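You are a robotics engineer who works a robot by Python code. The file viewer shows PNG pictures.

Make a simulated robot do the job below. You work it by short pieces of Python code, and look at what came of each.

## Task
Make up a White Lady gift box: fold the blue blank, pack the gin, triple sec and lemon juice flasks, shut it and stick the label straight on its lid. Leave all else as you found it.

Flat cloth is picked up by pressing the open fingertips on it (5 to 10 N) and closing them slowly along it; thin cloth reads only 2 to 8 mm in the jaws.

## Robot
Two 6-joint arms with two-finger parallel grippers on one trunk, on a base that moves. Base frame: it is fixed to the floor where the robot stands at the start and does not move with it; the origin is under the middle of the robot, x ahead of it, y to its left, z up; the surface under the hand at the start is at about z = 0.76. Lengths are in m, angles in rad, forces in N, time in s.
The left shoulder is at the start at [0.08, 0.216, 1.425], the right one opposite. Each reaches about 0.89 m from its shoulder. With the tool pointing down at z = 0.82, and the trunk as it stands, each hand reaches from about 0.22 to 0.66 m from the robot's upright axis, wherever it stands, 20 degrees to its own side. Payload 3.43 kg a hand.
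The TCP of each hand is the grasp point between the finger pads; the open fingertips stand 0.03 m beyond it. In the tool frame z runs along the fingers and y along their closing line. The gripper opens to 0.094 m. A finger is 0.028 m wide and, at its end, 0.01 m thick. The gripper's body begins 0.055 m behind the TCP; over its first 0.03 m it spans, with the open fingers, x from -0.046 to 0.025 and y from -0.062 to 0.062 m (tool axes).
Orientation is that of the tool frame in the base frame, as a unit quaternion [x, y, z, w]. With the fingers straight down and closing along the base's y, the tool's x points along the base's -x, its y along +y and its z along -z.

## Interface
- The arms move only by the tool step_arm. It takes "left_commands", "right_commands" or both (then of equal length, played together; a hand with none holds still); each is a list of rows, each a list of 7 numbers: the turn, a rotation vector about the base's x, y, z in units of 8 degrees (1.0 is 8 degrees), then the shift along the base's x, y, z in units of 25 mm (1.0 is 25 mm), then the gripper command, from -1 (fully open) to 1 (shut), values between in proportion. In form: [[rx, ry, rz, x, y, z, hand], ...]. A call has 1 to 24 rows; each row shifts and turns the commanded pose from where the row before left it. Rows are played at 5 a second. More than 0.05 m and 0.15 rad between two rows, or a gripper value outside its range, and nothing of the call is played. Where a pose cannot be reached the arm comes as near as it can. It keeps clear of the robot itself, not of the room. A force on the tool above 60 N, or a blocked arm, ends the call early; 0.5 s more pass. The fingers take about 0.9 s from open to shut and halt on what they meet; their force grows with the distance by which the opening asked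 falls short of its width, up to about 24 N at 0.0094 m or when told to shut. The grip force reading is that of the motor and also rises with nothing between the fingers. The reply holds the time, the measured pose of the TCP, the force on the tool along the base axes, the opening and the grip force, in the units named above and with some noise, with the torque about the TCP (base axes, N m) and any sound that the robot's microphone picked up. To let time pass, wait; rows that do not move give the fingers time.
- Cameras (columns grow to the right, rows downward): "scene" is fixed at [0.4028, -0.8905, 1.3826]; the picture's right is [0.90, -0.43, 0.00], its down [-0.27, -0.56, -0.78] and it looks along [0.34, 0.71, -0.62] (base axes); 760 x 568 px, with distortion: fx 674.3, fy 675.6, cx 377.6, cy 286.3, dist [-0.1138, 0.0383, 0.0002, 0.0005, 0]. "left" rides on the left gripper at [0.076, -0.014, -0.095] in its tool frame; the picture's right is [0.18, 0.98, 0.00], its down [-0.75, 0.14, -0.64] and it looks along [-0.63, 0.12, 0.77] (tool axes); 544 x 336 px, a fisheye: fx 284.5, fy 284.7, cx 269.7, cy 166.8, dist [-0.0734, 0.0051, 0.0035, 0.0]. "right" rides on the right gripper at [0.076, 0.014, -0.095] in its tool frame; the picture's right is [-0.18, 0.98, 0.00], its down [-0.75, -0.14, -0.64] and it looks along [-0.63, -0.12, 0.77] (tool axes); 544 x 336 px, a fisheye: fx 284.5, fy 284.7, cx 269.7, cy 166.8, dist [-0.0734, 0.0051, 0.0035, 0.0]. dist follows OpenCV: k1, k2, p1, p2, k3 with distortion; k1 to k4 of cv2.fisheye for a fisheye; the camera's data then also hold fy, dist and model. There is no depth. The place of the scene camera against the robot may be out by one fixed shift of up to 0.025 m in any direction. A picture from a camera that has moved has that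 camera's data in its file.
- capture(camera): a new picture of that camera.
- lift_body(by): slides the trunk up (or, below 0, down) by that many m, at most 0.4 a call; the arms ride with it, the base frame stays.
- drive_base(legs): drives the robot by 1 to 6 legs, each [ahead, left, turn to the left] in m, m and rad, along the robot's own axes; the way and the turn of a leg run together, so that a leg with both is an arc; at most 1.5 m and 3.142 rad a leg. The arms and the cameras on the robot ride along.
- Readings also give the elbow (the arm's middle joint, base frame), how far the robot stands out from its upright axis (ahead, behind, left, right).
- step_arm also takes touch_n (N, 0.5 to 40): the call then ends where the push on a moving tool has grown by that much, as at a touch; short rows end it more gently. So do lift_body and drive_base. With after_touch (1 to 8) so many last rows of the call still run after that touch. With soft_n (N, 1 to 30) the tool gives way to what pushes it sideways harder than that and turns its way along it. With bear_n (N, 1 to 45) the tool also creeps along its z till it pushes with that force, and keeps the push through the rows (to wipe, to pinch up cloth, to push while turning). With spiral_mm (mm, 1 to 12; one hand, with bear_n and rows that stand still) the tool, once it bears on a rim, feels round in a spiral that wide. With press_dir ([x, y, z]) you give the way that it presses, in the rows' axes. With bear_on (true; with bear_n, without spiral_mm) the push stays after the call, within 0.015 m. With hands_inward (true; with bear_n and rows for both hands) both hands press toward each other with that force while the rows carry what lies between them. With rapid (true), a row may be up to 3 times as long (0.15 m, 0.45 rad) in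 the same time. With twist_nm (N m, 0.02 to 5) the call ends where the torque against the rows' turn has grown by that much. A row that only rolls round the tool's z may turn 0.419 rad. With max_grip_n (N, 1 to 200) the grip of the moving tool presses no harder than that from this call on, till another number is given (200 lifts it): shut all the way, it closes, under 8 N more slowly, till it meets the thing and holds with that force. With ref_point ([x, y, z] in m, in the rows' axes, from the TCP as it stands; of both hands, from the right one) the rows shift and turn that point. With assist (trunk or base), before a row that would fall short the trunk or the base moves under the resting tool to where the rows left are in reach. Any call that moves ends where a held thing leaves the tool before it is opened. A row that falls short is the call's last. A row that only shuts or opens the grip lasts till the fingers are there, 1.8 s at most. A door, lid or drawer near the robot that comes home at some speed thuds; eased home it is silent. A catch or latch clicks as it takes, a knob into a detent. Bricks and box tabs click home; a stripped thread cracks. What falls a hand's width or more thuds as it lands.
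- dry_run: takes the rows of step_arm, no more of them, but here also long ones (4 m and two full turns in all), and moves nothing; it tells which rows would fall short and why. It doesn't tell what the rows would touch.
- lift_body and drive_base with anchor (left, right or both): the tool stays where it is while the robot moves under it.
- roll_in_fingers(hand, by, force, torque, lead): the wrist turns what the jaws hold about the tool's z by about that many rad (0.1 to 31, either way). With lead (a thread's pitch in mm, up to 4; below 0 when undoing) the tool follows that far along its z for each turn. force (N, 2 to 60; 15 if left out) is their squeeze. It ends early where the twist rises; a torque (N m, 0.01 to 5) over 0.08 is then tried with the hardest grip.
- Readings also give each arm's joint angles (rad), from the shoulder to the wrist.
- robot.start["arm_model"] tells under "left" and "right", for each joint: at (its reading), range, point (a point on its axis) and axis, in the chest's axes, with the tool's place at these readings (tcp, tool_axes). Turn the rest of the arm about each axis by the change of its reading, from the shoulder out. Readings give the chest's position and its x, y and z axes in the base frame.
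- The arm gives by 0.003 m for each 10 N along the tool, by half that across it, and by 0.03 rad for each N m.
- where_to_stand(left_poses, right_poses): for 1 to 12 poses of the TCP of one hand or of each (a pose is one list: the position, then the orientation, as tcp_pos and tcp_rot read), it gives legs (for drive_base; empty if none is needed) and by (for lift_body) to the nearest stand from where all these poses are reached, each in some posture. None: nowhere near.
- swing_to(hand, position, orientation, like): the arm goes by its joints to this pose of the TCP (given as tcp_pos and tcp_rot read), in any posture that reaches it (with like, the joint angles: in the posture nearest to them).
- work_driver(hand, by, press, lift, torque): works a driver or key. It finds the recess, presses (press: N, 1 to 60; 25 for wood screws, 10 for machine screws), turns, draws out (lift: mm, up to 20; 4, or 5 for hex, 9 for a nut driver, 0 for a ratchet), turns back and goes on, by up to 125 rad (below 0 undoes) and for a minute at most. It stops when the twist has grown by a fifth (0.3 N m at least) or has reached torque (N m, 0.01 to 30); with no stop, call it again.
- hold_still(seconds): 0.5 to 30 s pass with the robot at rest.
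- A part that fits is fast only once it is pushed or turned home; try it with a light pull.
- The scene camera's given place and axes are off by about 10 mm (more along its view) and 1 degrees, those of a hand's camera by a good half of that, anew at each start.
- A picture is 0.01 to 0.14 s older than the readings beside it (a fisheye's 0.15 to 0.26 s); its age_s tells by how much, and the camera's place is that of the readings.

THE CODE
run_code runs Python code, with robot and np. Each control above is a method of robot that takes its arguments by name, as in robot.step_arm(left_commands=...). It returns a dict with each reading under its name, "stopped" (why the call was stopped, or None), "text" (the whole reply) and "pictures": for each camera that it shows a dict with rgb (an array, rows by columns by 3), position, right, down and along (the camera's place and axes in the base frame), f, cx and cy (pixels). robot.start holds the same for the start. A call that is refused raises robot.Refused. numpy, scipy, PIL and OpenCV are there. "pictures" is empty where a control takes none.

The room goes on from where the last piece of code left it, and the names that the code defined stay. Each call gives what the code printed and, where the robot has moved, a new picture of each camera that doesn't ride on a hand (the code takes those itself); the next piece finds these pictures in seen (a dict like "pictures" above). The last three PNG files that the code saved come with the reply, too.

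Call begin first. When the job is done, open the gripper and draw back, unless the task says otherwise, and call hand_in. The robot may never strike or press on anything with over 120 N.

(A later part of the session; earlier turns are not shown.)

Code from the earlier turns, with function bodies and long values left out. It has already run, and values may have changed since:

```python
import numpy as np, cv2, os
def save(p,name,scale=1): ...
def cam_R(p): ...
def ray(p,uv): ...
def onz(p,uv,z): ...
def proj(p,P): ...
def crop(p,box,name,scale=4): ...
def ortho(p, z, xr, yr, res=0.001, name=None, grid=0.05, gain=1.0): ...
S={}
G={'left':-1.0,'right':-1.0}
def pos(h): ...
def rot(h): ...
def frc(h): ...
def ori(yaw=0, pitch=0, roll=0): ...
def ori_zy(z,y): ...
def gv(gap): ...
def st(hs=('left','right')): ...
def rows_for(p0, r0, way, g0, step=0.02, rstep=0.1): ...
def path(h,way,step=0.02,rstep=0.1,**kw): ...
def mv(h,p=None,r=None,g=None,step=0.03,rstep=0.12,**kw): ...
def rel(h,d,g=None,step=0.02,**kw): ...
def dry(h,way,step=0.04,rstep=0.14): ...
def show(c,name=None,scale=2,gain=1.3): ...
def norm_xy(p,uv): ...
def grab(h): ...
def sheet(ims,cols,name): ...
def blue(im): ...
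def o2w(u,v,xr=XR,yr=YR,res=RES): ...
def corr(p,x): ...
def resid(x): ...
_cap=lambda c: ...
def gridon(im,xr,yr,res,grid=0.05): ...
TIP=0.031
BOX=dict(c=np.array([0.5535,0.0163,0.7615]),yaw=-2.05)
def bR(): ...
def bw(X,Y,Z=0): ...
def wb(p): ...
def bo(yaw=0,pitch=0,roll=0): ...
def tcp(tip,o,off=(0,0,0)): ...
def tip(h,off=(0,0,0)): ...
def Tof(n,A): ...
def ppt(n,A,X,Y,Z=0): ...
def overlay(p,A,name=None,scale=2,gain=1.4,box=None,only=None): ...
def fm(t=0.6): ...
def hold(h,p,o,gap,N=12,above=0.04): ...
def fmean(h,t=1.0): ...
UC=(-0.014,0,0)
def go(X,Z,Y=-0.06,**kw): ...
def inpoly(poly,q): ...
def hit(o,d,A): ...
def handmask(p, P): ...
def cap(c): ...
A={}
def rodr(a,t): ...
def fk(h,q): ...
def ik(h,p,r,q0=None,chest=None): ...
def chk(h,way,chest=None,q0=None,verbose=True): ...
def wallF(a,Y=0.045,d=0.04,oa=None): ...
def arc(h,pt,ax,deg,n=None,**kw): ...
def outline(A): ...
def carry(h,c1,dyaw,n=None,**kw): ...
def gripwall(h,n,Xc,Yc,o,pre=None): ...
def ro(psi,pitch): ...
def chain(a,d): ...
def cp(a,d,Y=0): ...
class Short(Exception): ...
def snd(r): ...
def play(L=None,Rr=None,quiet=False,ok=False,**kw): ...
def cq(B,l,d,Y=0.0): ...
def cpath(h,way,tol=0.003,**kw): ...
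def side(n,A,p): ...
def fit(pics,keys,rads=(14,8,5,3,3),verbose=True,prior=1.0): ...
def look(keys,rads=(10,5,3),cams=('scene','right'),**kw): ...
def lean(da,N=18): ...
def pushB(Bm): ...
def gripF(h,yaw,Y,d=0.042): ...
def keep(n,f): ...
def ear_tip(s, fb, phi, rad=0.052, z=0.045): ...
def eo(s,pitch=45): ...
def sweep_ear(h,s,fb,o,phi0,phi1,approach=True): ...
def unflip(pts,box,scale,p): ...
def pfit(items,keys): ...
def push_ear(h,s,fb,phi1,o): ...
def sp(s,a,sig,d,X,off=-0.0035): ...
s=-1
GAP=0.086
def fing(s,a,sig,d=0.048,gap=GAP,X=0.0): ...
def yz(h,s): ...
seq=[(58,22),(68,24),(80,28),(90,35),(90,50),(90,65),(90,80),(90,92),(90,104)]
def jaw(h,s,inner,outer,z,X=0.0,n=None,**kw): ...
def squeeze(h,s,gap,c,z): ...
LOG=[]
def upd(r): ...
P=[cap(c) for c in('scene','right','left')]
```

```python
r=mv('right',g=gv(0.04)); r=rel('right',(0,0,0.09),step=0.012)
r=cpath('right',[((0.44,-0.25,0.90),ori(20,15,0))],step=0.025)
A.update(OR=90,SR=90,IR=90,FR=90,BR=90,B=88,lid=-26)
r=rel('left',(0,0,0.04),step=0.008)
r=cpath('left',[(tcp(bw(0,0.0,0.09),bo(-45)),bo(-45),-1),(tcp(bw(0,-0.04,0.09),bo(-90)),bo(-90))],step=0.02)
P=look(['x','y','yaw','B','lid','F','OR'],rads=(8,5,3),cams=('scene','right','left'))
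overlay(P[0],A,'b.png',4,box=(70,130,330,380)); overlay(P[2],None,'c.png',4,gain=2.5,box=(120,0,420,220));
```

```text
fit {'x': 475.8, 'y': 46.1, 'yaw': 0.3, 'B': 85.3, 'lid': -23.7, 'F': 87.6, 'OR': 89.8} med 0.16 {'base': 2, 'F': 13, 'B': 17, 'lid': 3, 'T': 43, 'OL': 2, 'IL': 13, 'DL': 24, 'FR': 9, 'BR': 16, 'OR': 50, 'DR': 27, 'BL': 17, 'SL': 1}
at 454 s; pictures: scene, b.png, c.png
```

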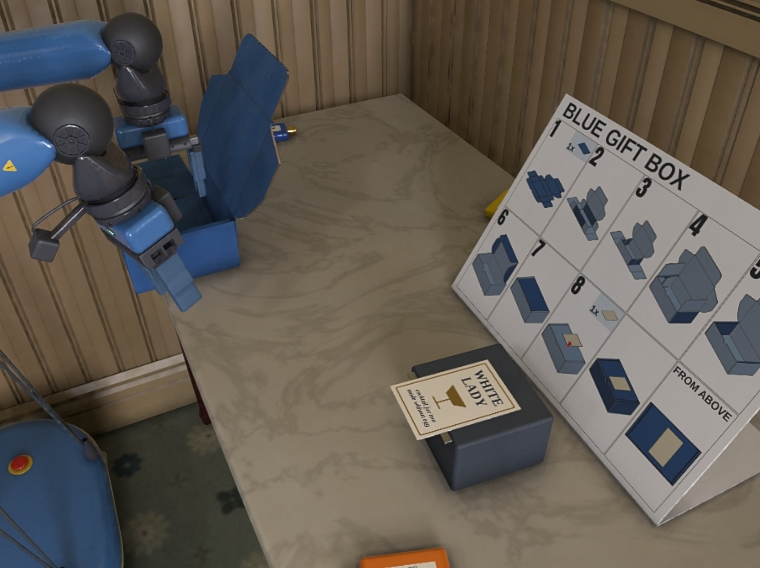

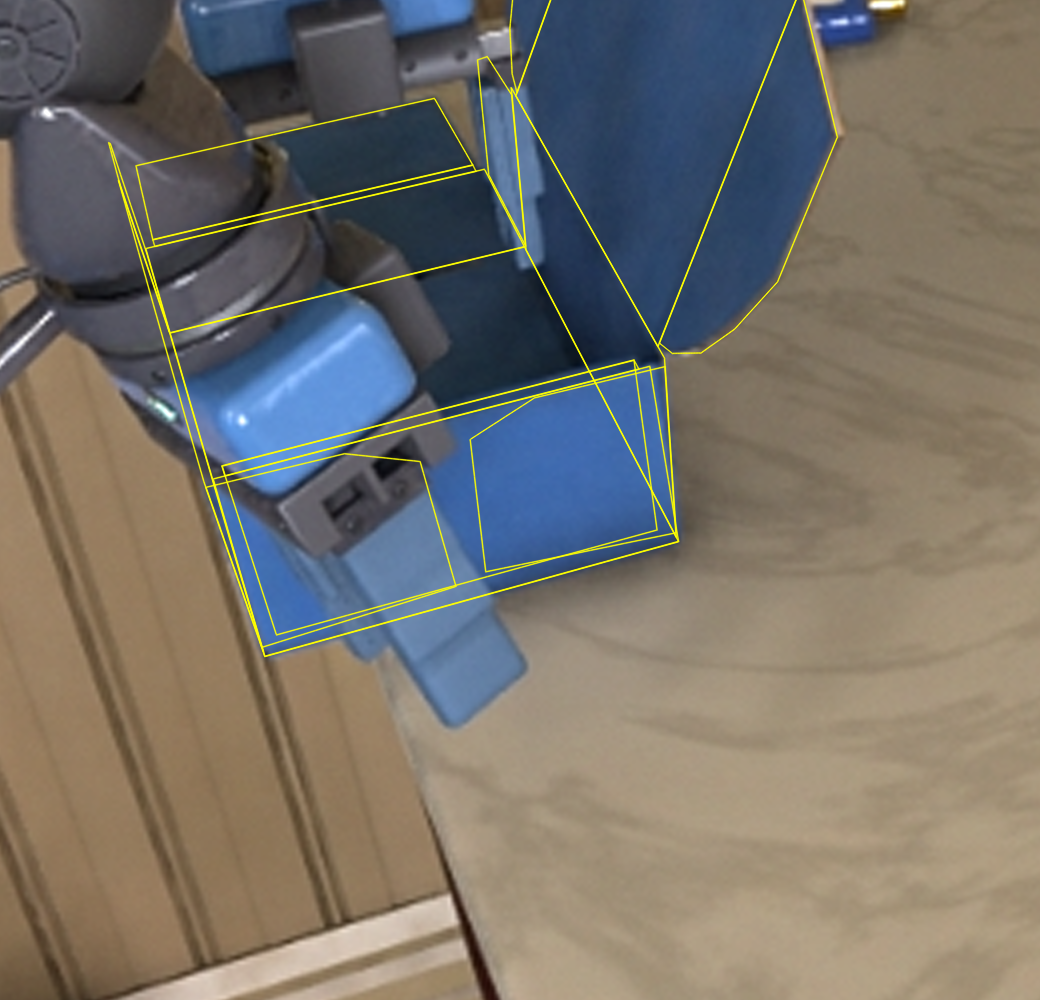

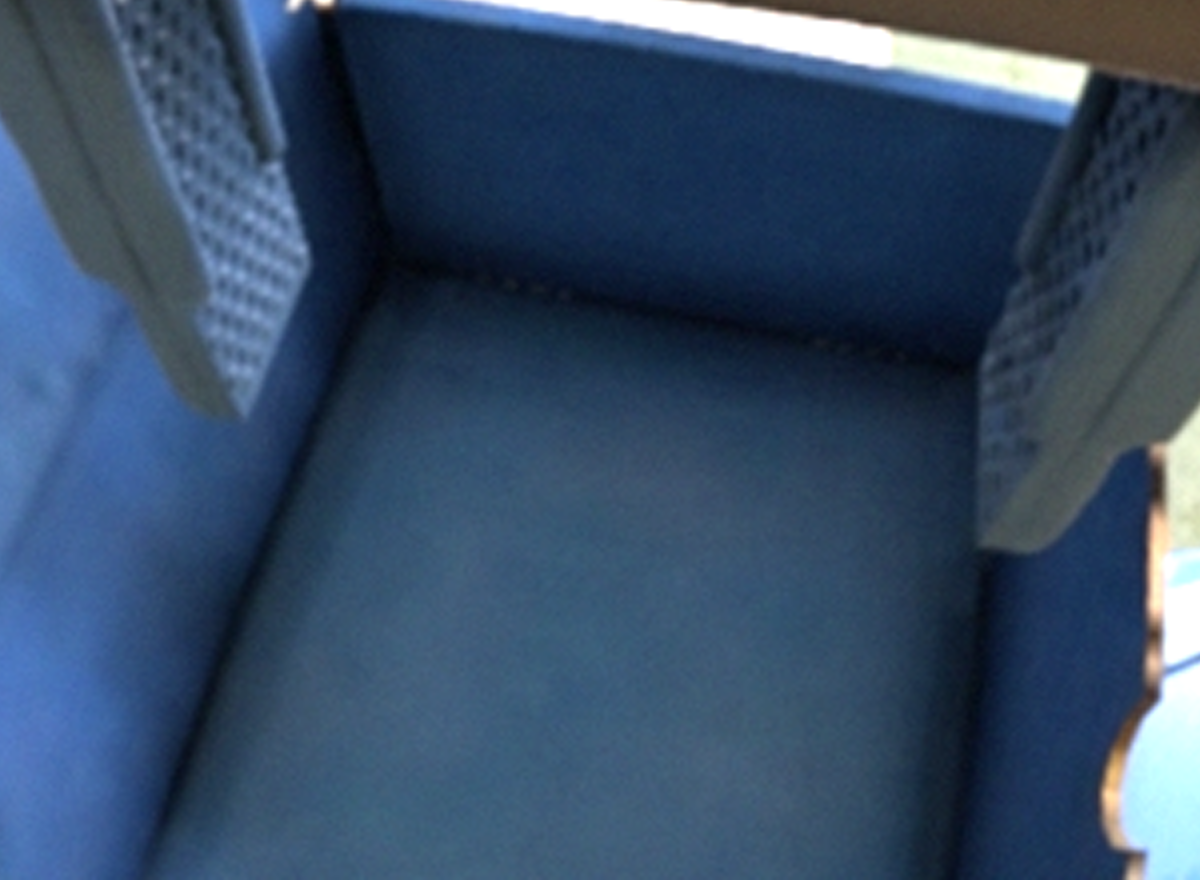

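```python
r=cpath('left',[(tcp(bw(0,0.08,0.12),bo(-45)),bo(-45)),((0.45,0.24,0.92),ori(0,5,0),1.0)],step=0.025)
def gripside(h,s,z=0.035):
    r=cpath(h,[(bw(0,s*0.1175,0.11+TIP),bo(),gv(0.045))],step=0.02)
    r=cpath(h,[(bw(0,s*0.1175,z+TIP),bo())],step=0.012)
    r=mv(h,g=gv(0.008)); st([h])
gripside('right',-1)
r=carry('right',np.array([0.469,-0.145,0]),-BOX['yaw'])
r=mv('right',g=gv(0.045)); r=rel('right',(0,0,0.075),step=0.015)
P=look(['x','y','yaw','B','lid','F'],rads=(12,8,5,3),cams=('scene','right','left'))
r=hold('right',bw(0.003,-0.052,0.002),bo(0),0.07,N=26,above=0.10); st(['right'])
P=look(['x','y','yaw','B','lid','F'],rads=(8,5,3),cams=('scene','right','left'))
overlay(P[0],A,'b.png',3,box=(70,50,400,420)); overlay(P[2],A,'c.png',2);
```

```text
SOUND: heard: click, click
  >> heard: click, click
right p [ 0.4763 -0.0732  0.8284] z [ 0.  0. -1.] y [-0.01  1.   -0.  ] F [-0.5, 0.2, 0.6] gap 0.0135 gf 14.4 q [-0.35  0.19  0.    1.36 -0.   -1.55  0.34]
fit {'x': 467.4, 'y': -145.7, 'yaw': 0.5, 'B': 85.2, 'lid': -23.7, 'F': 88.3} med 0.3 {'base': 1, 'F': 37, 'B': 13, 'lid': 3, 'T': 43, 'IL': 30, 'DL': 24, 'FR': 10, 'BR': 12, 'OR': 47, 'DR': 31, 'BL': 30, 'OL': 3, 'SL': 2, 'SR': 19}
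right p [ 0.4713 -0.1989  0.7928] z [ 0. -0. -1.] y [-0.02  1.   -0.  ] F [-5.4, -1.9, 24.5] gap 0.0703 gf 0.1 q [-0.04  0.13  0.    1.32  0.   -1.45  0.03]
fit {'x': 467.1, 'y': -144.5, 'yaw': 0.6, 'B': 85.2, 'lid': -23.9, 'F': 88.0} med 0.3 {'base': 1, 'F': 20, 'B': 12, 'lid': 3, 'T': 43, 'DL': 21, 'FR': 10, 'BR': 10, 'OR': 35, 'DR': 27, 'BL': 17, 'OL': 2, 'SL': 1, 'IL': 26}
at 473 s; pictures: scene, b.png, c.png
```

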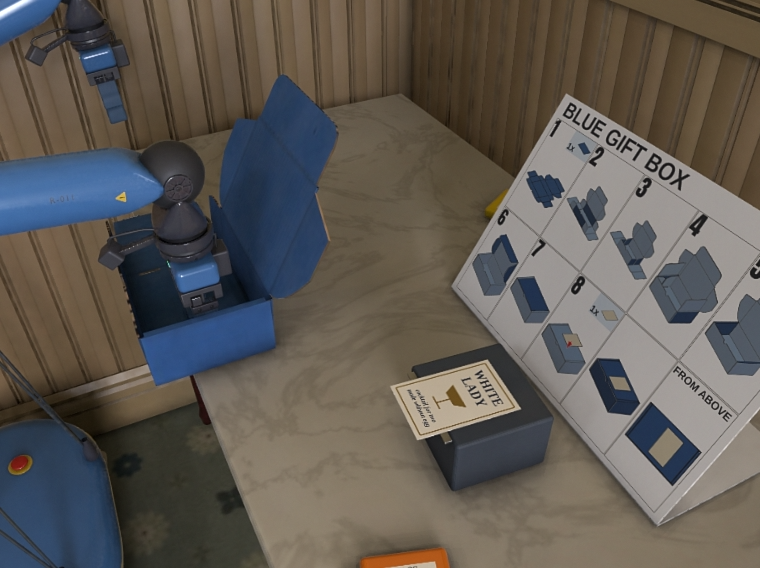

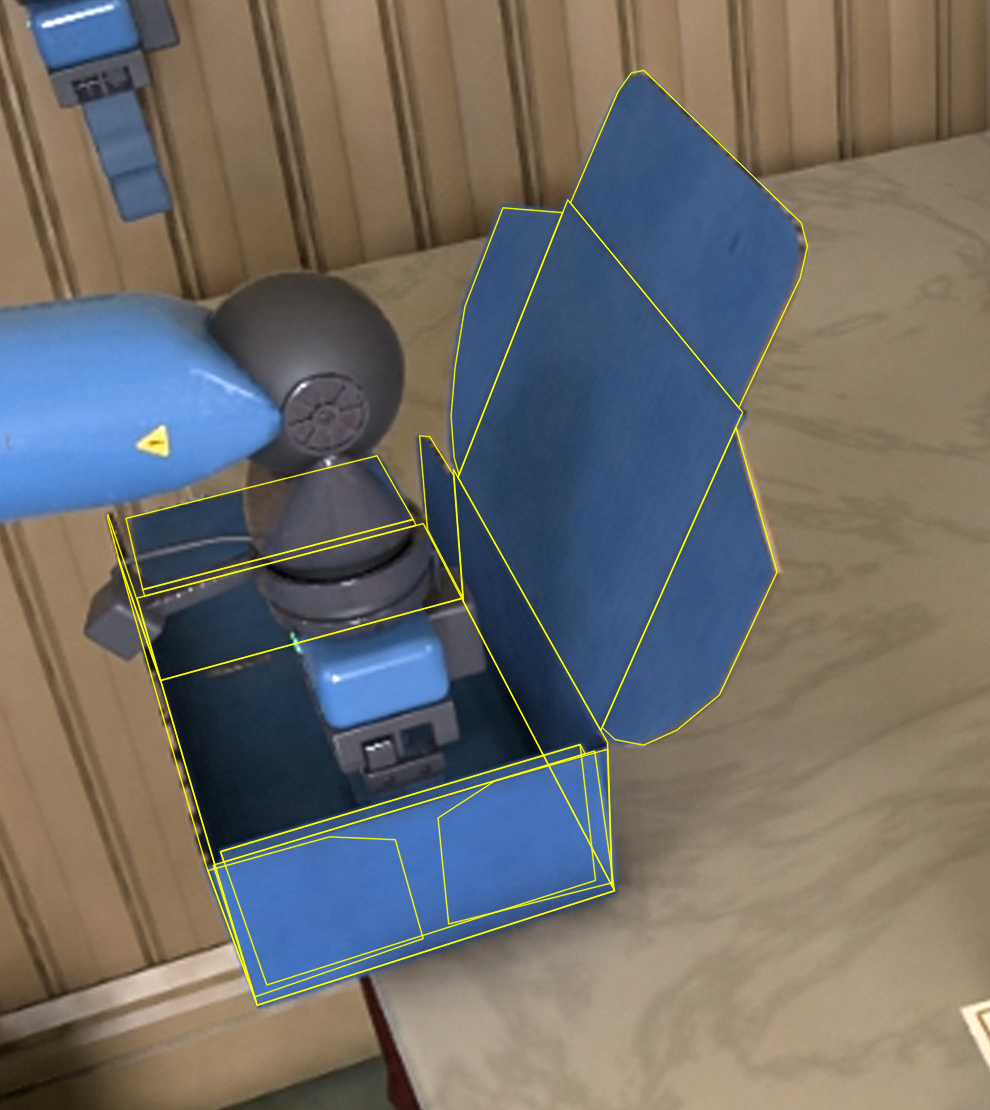

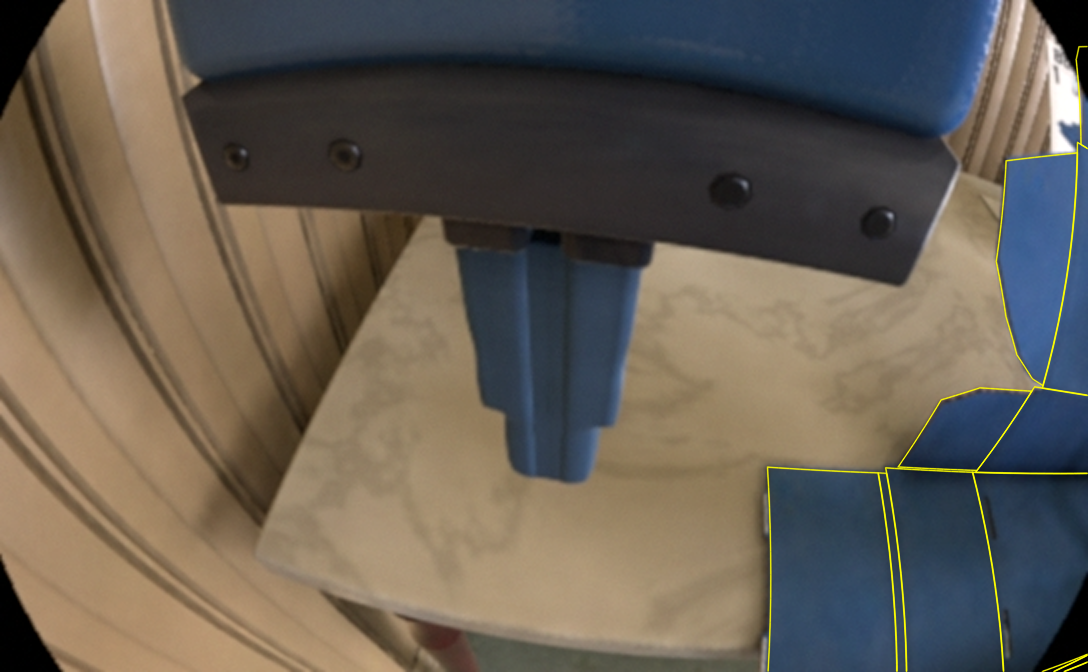

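```python
s=1; h='left'
o3=eo(1); o4=bR()*ro(-74,45)
dry('left',[((0.40,0.16,0.86),bR()*ro(-60,40)),(tcp(ear_tip(1,-1,-20,rad=0.10),o3,UC),o3),(tcp(ear_tip(1,-1,-20),o3,UC),o3)]+[(tcp(ear_tip(1,-1,ph),o3,UC),o3) for ph in (45,90,131)])
r=cpath(h,[((0.40,0.16,0.86),bR()*ro(-60,40)),(tcp(ear_tip(1,-1,-20,rad=0.10),o3,UC),o3),(tcp(ear_tip(1,-1,-20),o3,UC),o3)],step=0.02)
sweep_ear(h,1,-1,o3,-10,131)
r=cpath(h,[(tcp(ear_tip(1,-1,ph),o3,UC),o3) for ph in (115,100,85,70)]+[(tcp(bw(-0.03,0.21,0.06),o3,UC),o3)],step=0.01)
r=cpath(h,[(tcp(bw(0.03,0.25,0.06),o4,UC),o4),(tcp(bw(0.108,0.215,0.047),o4,UC),o4),(tcp(bw(0.108,0.168,0.045),o4,UC),o4)],step=0.015)
A['FL']=86
pl=cap('left'); overlay(pl,A,'a.png',2);
```

```text
every row is in reach
F [1.2 1.6 0.1]
at 492 s; pictures: scene, a.png
```

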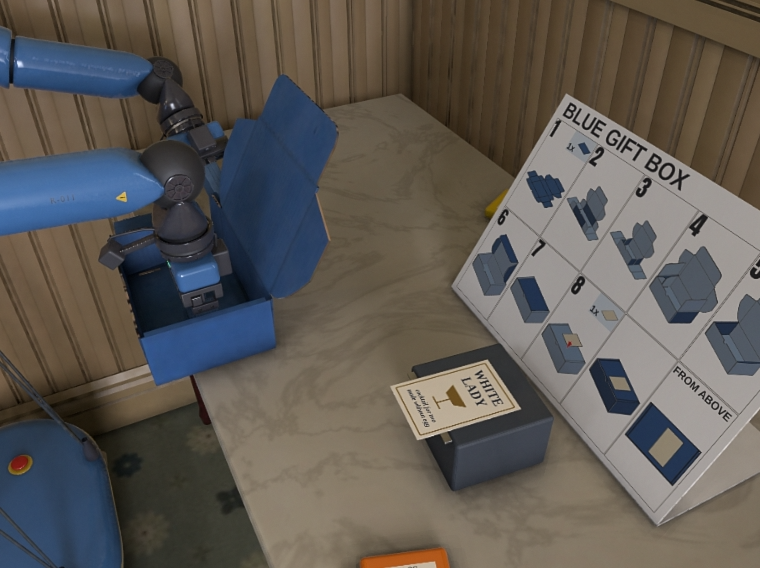

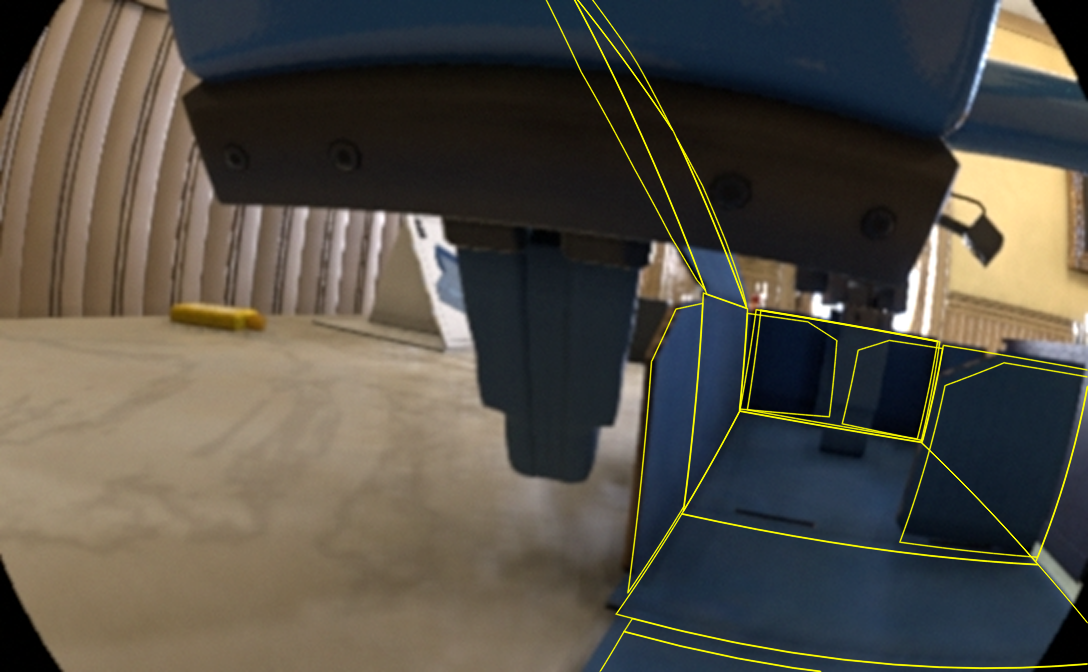

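```python
way=[(tcp(ear_tip(1,1,ph)+[0.003,0,0],o,UC),o) for ph,o in [(0,o4),(15,o4),(30,bR()*ro(-80,45)),(45,bR()*ro(-86,45)),(55,o3)]]
r=cpath(h,way,step=0.008)
sweep_ear(h,1,1,o3,55,129)
r=cpath(h,[(tcp(ear_tip(1,1,ph),o3,UC),o3) for ph in (115,100,85,70)]+[(tcp(bw(0.02,0.22,0.07),o3,UC),o3)],step=0.01)
A['BL']=86
VIEWL=(bw(0.0,0.125,0.175),bo(-90,0,0))
r=cpath(h,[(bw(0.0,0.2,0.15),bR()*ro(-90,20),-1),VIEWL],step=0.02)
P=look(['x','y','yaw','B','lid','F'],rads=(5,3),cams=('scene','right','left'))
overlay(P[2],A,'b.png',3,box=(64,0,444,230),gain=1.8);
```

```text
F [-0.2  0.7  0.4]
fit {'x': 467.6, 'y': -144.5, 'yaw': 0.6, 'B': 84.7, 'lid': -23.1, 'F': 88.4} med 0.28 {'base': 1, 'F': 32, 'B': 20, 'lid': 5, 'T': 47, 'DL': 43, 'FR': 10, 'BR': 10, 'OR': 35, 'DR': 27, 'FL': 9, 'BL': 8, 'OL': 15}
at 505 s; pictures: scene, b.png
```

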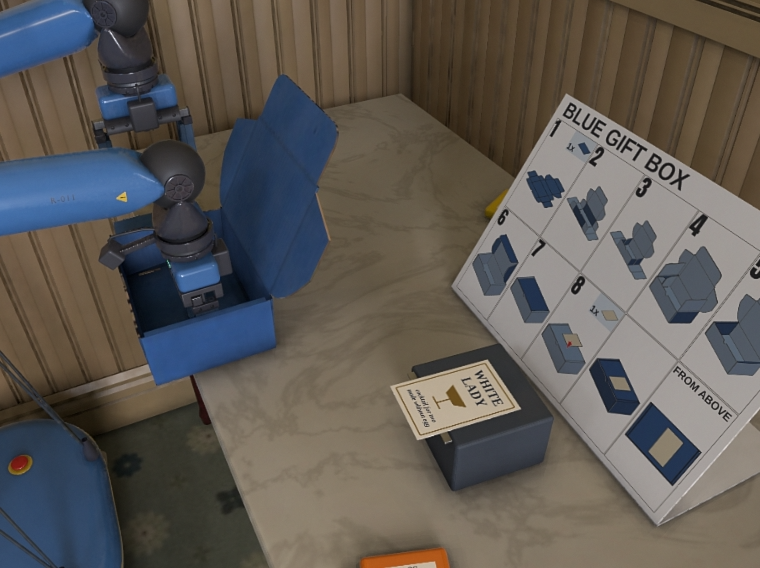

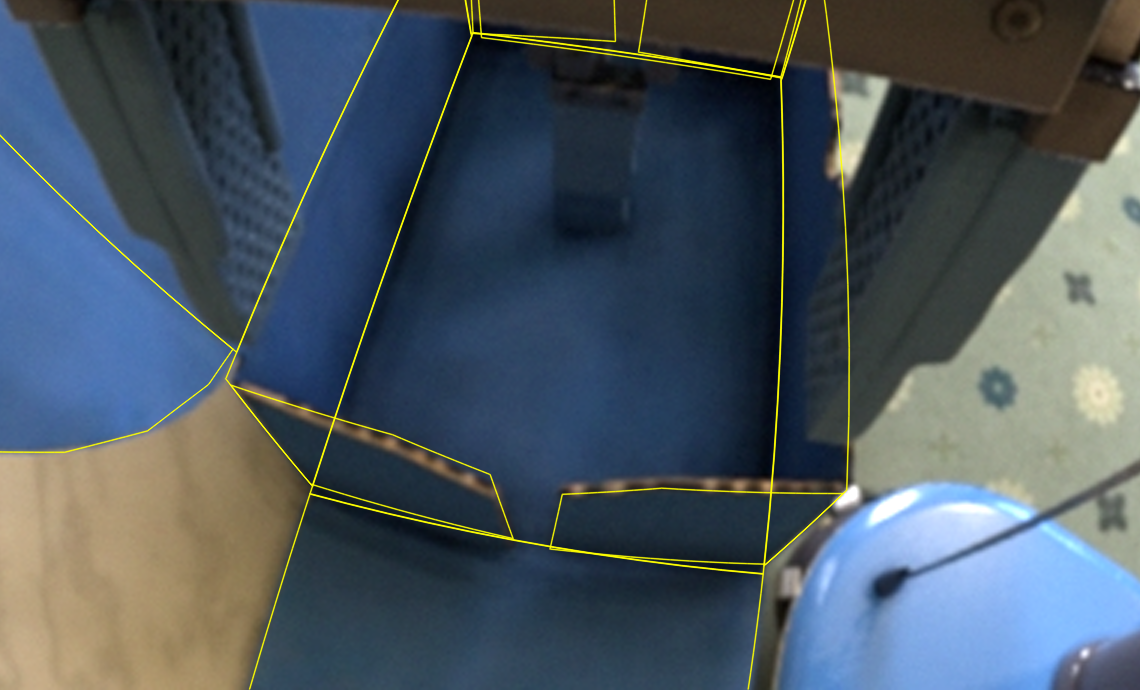

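```python
r=cpath(h,[(bw(0.0,0.22,0.14),bR()*ro(-90,25),1.0),(tcp(bw(0.02,0.2,0.055),o3,UC),o3)],step=0.02)
push_ear(h,1,1,135,o3)
o1=bR()*ro(-45,58); o5=bR()*ro(-62,56)
W=[(tcp(bw(-0.03,0.27,0.07),o3,UC),o3),(tcp(bw(-0.10,0.315,0.04),o1,UC),o1),(tcp(bw(-0.10,0.305,-0.024),o1,UC),o1),(tcp(bw(-0.060,0.262,-0.024),o1,UC),o1)]
way=[(tcp(bw(-0.060,0.262,0.02),o1,UC),o1),(tcp(sp(s,14,12,0.055,-0.052),o1,UC),o1),(tcp(sp(s,25,18,0.055,-0.044),o5,UC),o5),(tcp(sp(s,42,20,0.055,-0.04),o5,UC),o5)]
way2=[(tcp(sp(s,a,sg,0.055,-0.035),o5,UC),o5) for a,sg in [(55,22),(70,22),(82,24),(90,28),(90,42)]]
chk(h,W+way+way2[-1:]); dry(h,W+way+way2)
```

```text
F [ 0.5  1.3 -0.5]
[0.435 0.157 0.843] q [ 0.24  0.05  1.39  0.76 -1.64 -1.82] err 0.000 elbow [0.13 0.23 1.07] wrist [0.43 0.3  0.99]
[0.34  0.193 0.805] q [ 0.62 -0.4   1.55  1.1  -1.21 -1.85] err 0.000 elbow [-0.01  0.16  1.08] wrist [0.22 0.31 0.91]
[0.34  0.183 0.741] q [ 0.57 -0.29  1.23  1.21 -1.08 -2.05] err 0.000 elbow [0.02 0.18 1.07] wrist [0.22 0.3  0.85]
[0.381 0.14  0.741] q [ 0.25 -0.24  1.19  1.33 -0.84 -1.94] err 0.000 elbow [0.03 0.2  1.07] wrist [0.26 0.26 0.85]
[0.381 0.14  0.785] q [ 0.25 -0.33  1.43  1.21 -0.89 -1.75] err 0.000 elbow [-0.    0.2   1.07] wrist [0.26 0.26 0.89]
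[0.389 0.131 0.807] q [ 0.19 -0.35  1.52  1.16 -0.87 -1.64] err 0.000 elbow [-0.01  0.2   1.07] wrist [0.26 0.25 0.92]
[0.405 0.123 0.838] q [ 0.22 -0.23  1.56  1.02 -1.21 -1.63] err 0.000 elbow [0.03 0.21 1.06] wrist [0.32 0.27 0.95]
[0.409 0.096 0.87 ] q [ 0.11 -0.26  1.69  0.98 -1.17 -1.47] err 0.000 elbow [0.02 0.21 1.07] wrist [0.33 0.24 0.98]
[ 0.416 -0.031  0.893] q [-0.37 -0.21  1.72  0.8  -0.85 -1.04] err 0.000 elbow [0.04 0.23 1.06] wrist [0.33 0.12 1.01]
left hand would fall short: row 2, 3 (row 2: the arm would meet the robot's body; short by 0.025 m and 0.192 rad; another posture of the arm reaches the last pose; with assist the robot looks for a place from which the rows are in reach)
at 517 s; pictures: scene
```

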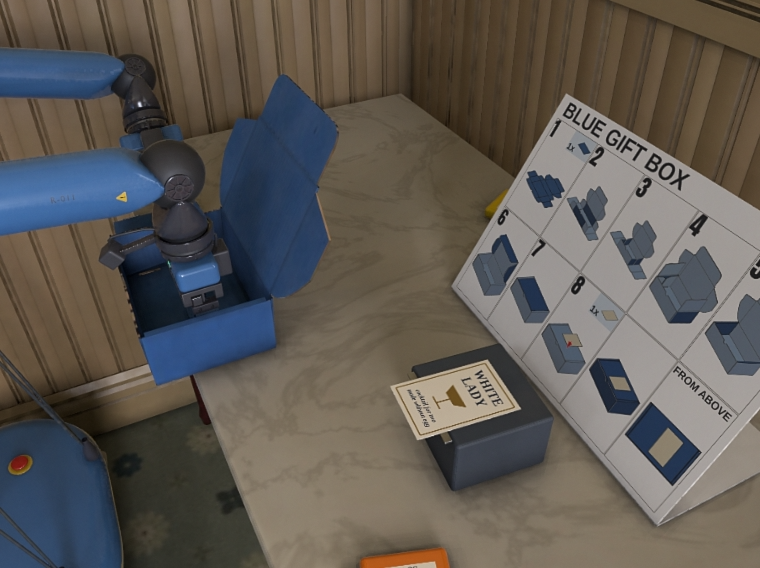

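```python
o1=bR()*ro(-48,52)
W=[(tcp(bw(-0.03,0.26,0.06),o3,UC),o3),(tcp(bw(-0.072,0.303,0.03),o1,UC),o1),(tcp(bw(-0.072,0.300,-0.028),o1,UC),o1),(tcp(bw(-0.060,0.262,-0.028),o1,UC),o1)]
way=[(tcp(bw(-0.060,0.262,0.02),o1,UC),o1),(tcp(sp(s,14,12,0.055,-0.052),o1,UC),o1),(tcp(sp(s,25,18,0.055,-0.044),o5,UC),o5),(tcp(sp(s,42,20,0.055,-0.04),o5,UC),o5)]
chk(h,W); r=dry(h,W+way+way2)
if 'every row' in r['text']:
    r=cpath(h,W[:3],step=0.012); r=cpath(h,W[3:],step=0.008,touch_n=3)
    r=cpath(h,way,step=0.008); print(fmean(h,0.5))
    A.update(OL=45,SL=8,IL=8)
    P=[cap(c) for c in('scene','left')]
    overlay(P[0],A,'b.png',4,box=(70,130,330,380)); overlay(P[1],A,'a.png',2);
```

```text
[0.435 0.147 0.833] q [ 0.21  0.05  1.35  0.76 -1.59 -1.83] err 0.000 elbow [0.13 0.23 1.07] wrist [0.43 0.29 0.98]
[0.37  0.182 0.799] q [ 0.43 -0.33  1.54  0.99 -1.11 -1.68] err 0.000 elbow [0.   0.18 1.07] wrist [0.26 0.3  0.93]
[0.37  0.179 0.741] q [ 0.42 -0.24  1.26  1.08 -1.01 -1.87] err 0.000 elbow [0.03 0.2  1.07] wrist [0.26 0.3  0.87]
[0.383 0.141 0.741] q [ 0.22 -0.24  1.26  1.13 -0.85 -1.77] err 0.000 elbow [0.03 0.21 1.07] wrist [0.27 0.26 0.87]
every row is in reach
[-0.6  0.3 -0.2]
at 528 s; pictures: scene, b.png, a.png
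```

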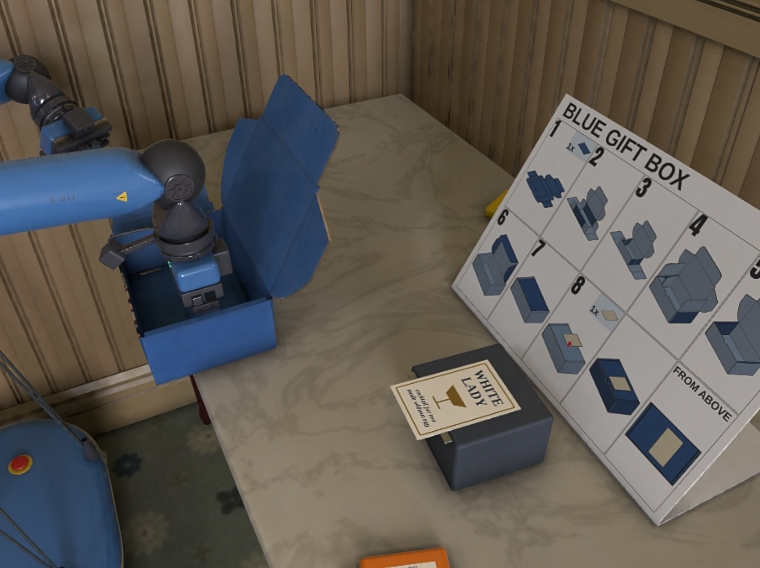

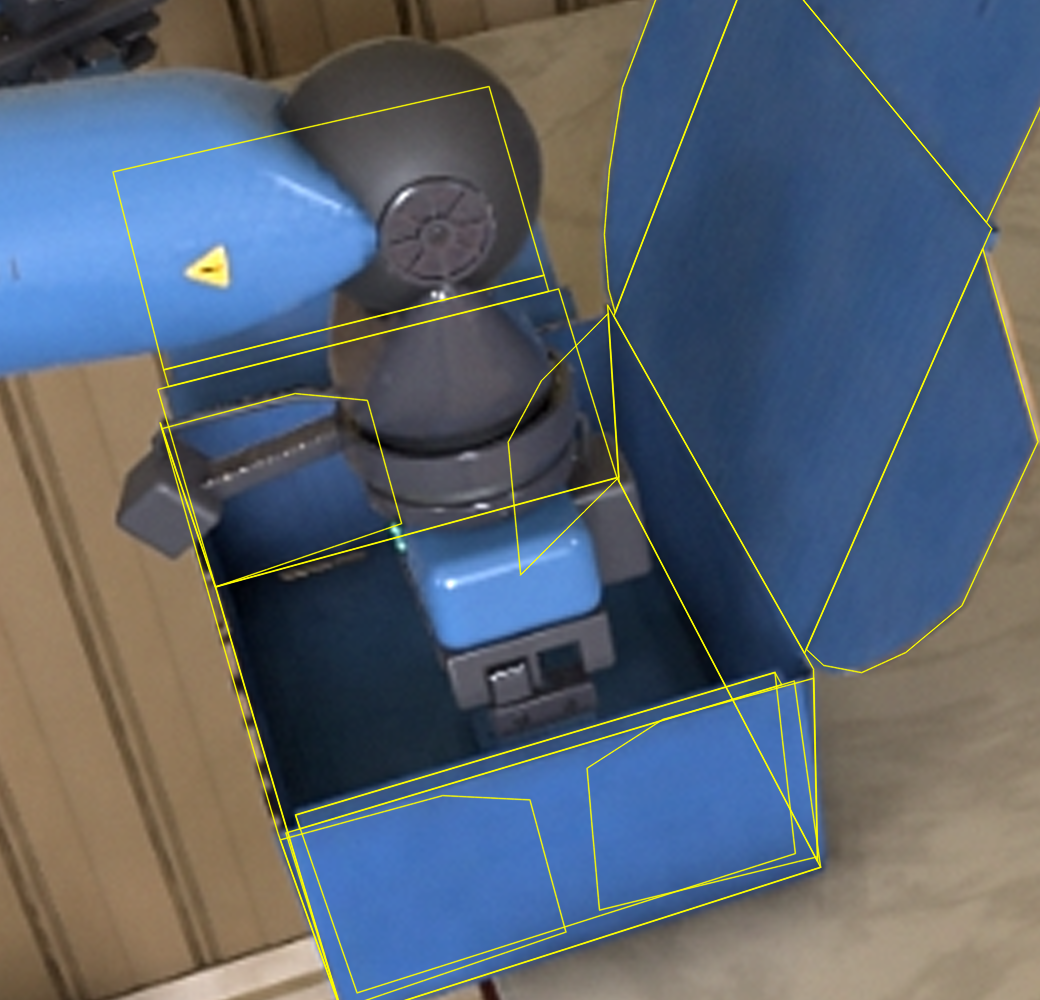

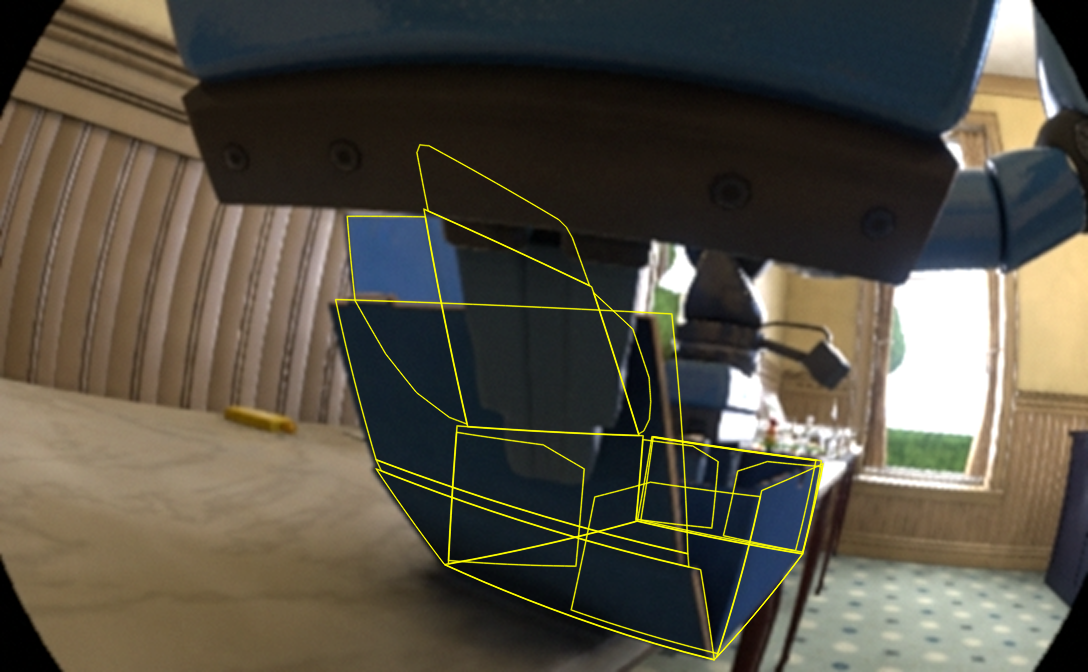

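```python
A['BL']=88
r=cpath(h,way2,step=0.008); print(fmean(h,0.5))
r=cpath(h,[(tcp(sp(s,a,sg,0.055,-0.035),o5,UC),o5) for a,sg in [(85,25),(70,15),(55,10),(42,0)]],step=0.012)
r=cpath(h,[(bw(-0.01,0.27,0.15),bR()*ro(-50,25),gv(GAP))],step=0.02)
A.update(OL=58,SL=8,IL=12)
P=look(['x','y','yaw','B','lid','F','OL','IL'],rads=(14,8,5,3),cams=('scene','right','left'))
overlay(P[0],A,'b.png',4,box=(70,130,330,400)); overlay(P[2],A,'a.png',2); overlay(P[1],A,'c.png',2,gain=2.5);
```

```text
[ 1.3  2.6 -0.3]
fit {'x': 469.3, 'y': -144.5, 'yaw': 0.2, 'B': 84.9, 'lid': -23.3, 'F': 87.8, 'OL': 58.0, 'IL': 12.5} med 0.3 {'base': 1, 'F': 20, 'B': 11, 'lid': 3, 'T': 43, 'IL': 6, 'DL': 21, 'FR': 10, 'BR': 10, 'OR': 38, 'DR': 27, 'FL': 1, 'OL': 29, 'SL': 1, 'SR': 3}
at 538 s; pictures: scene, b.png, a.png, c.png
```

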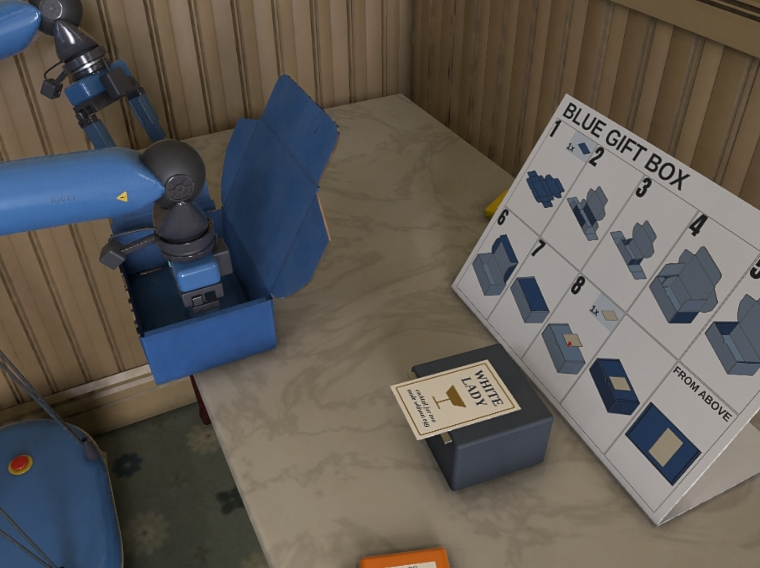

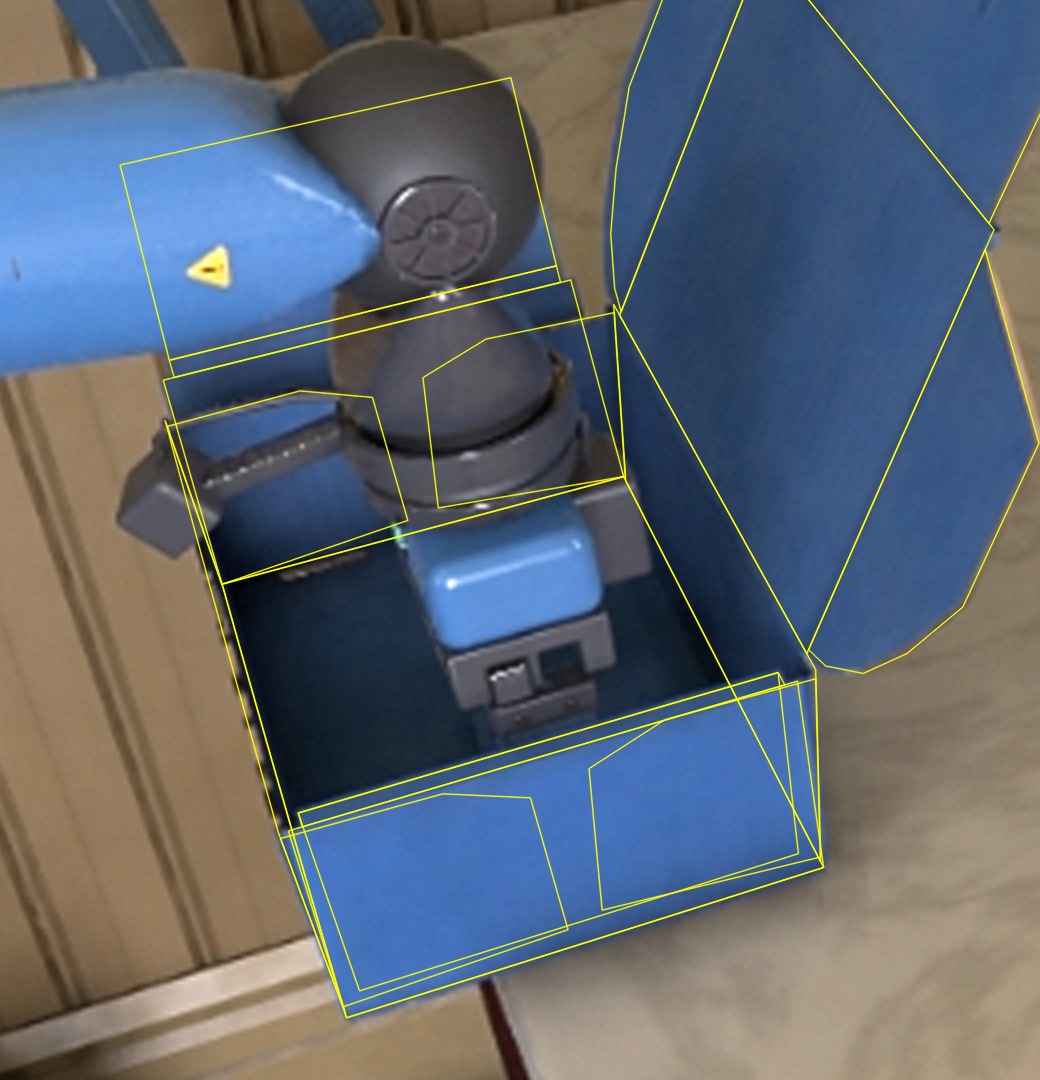

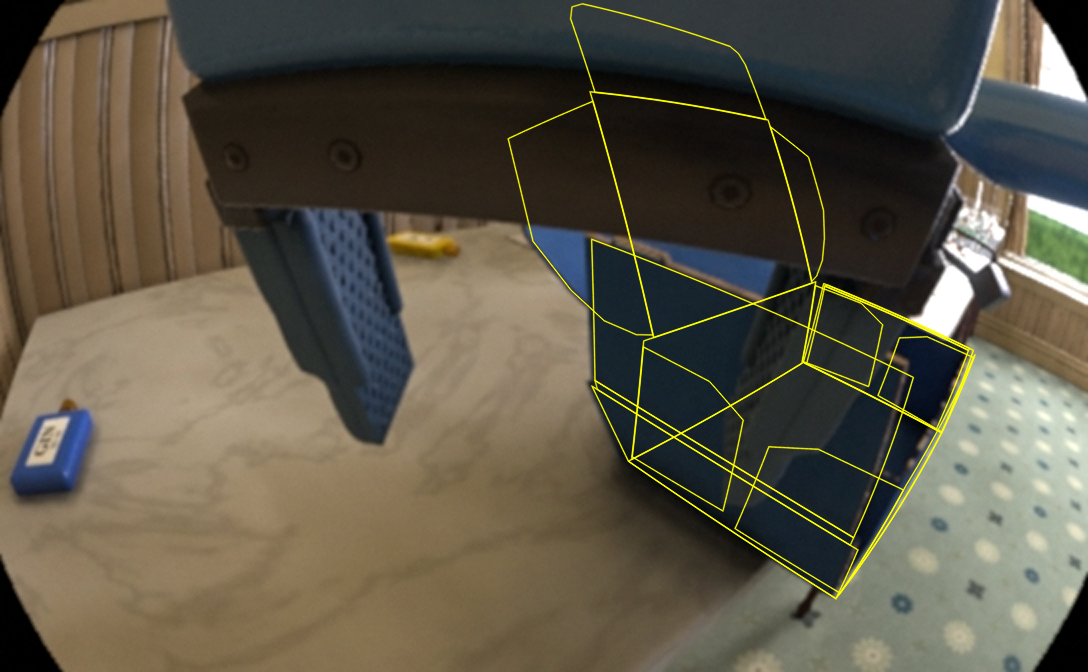

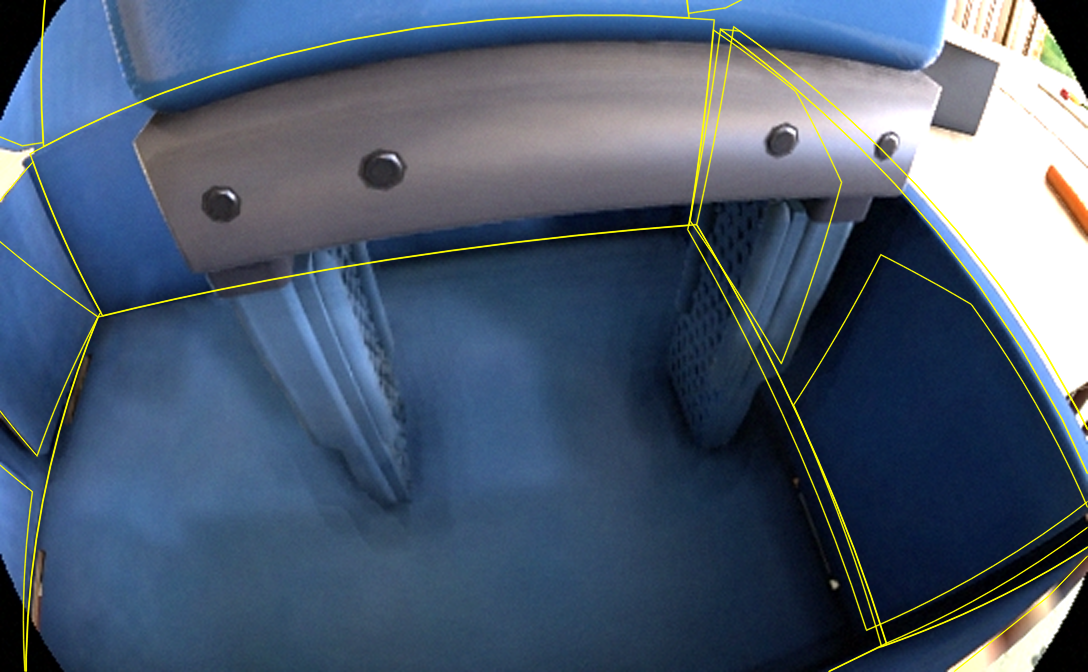

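```python
ov=bo(); w0=fing(s,58,22)+bR().apply([0,s*0.025,0])
r=dry(h,[(w0+[0,0.01,0.01],bo(-20,8,0)),(w0,ov)]+[(fing(s,a,sg),ov) for a,sg in seq+[(90,120)]]+[(bw(0,0.1175,0.012+TIP),ov)])
assert 'every row' in r['text']
r=cpath(h,[(w0+[0,0.01,0.01],bo(-20,8,0)),(w0,ov)],step=0.02)
r=cpath(h,[(fing(s,a,sg),ov) for a,sg in seq],step=0.007); print(fmean(h,0.5),yz(h,s))
jaw(h,s,0.046,-0.040,0.062)
jaw(h,s,0.045,-0.008,0.059)
jaw(h,s,0.039,-0.007,0.048)
P=[cap(c) for c in('scene','right','left')]
overlay(P[1],None,'a.png',2,gain=2); overlay(P[2],None,'c.png',2,gain=2.5);
```

```text
every row is in reach
  SOUND: heard: click, click
  >> heard: click, click
[-0.6 -0.6  2.4] inner pad 0.0468 outer pad -0.0396 z 0.0737 X -0.0005
inner pad 0.0452 outer pad -0.0412 z 0.0628 X -0.0000 F [-0.6 -0.4  1.6] grip 0.3 other [-2.2 -0.7 24.8]
inner pad 0.0459 outer pad -0.0075 z 0.0573 X 0.0012 F [-0.4 -0.6  1.4] grip 0.2 other [-2.3 -0.4 25.8]
inner pad 0.0388 outer pad -0.0077 z 0.0507 X 0.0011 F [ 0.5 -0.6  3.5] grip 0.8 other [-3.1 -1.4 25.3]
at 555 s; pictures: scene, a.png, c.png
```

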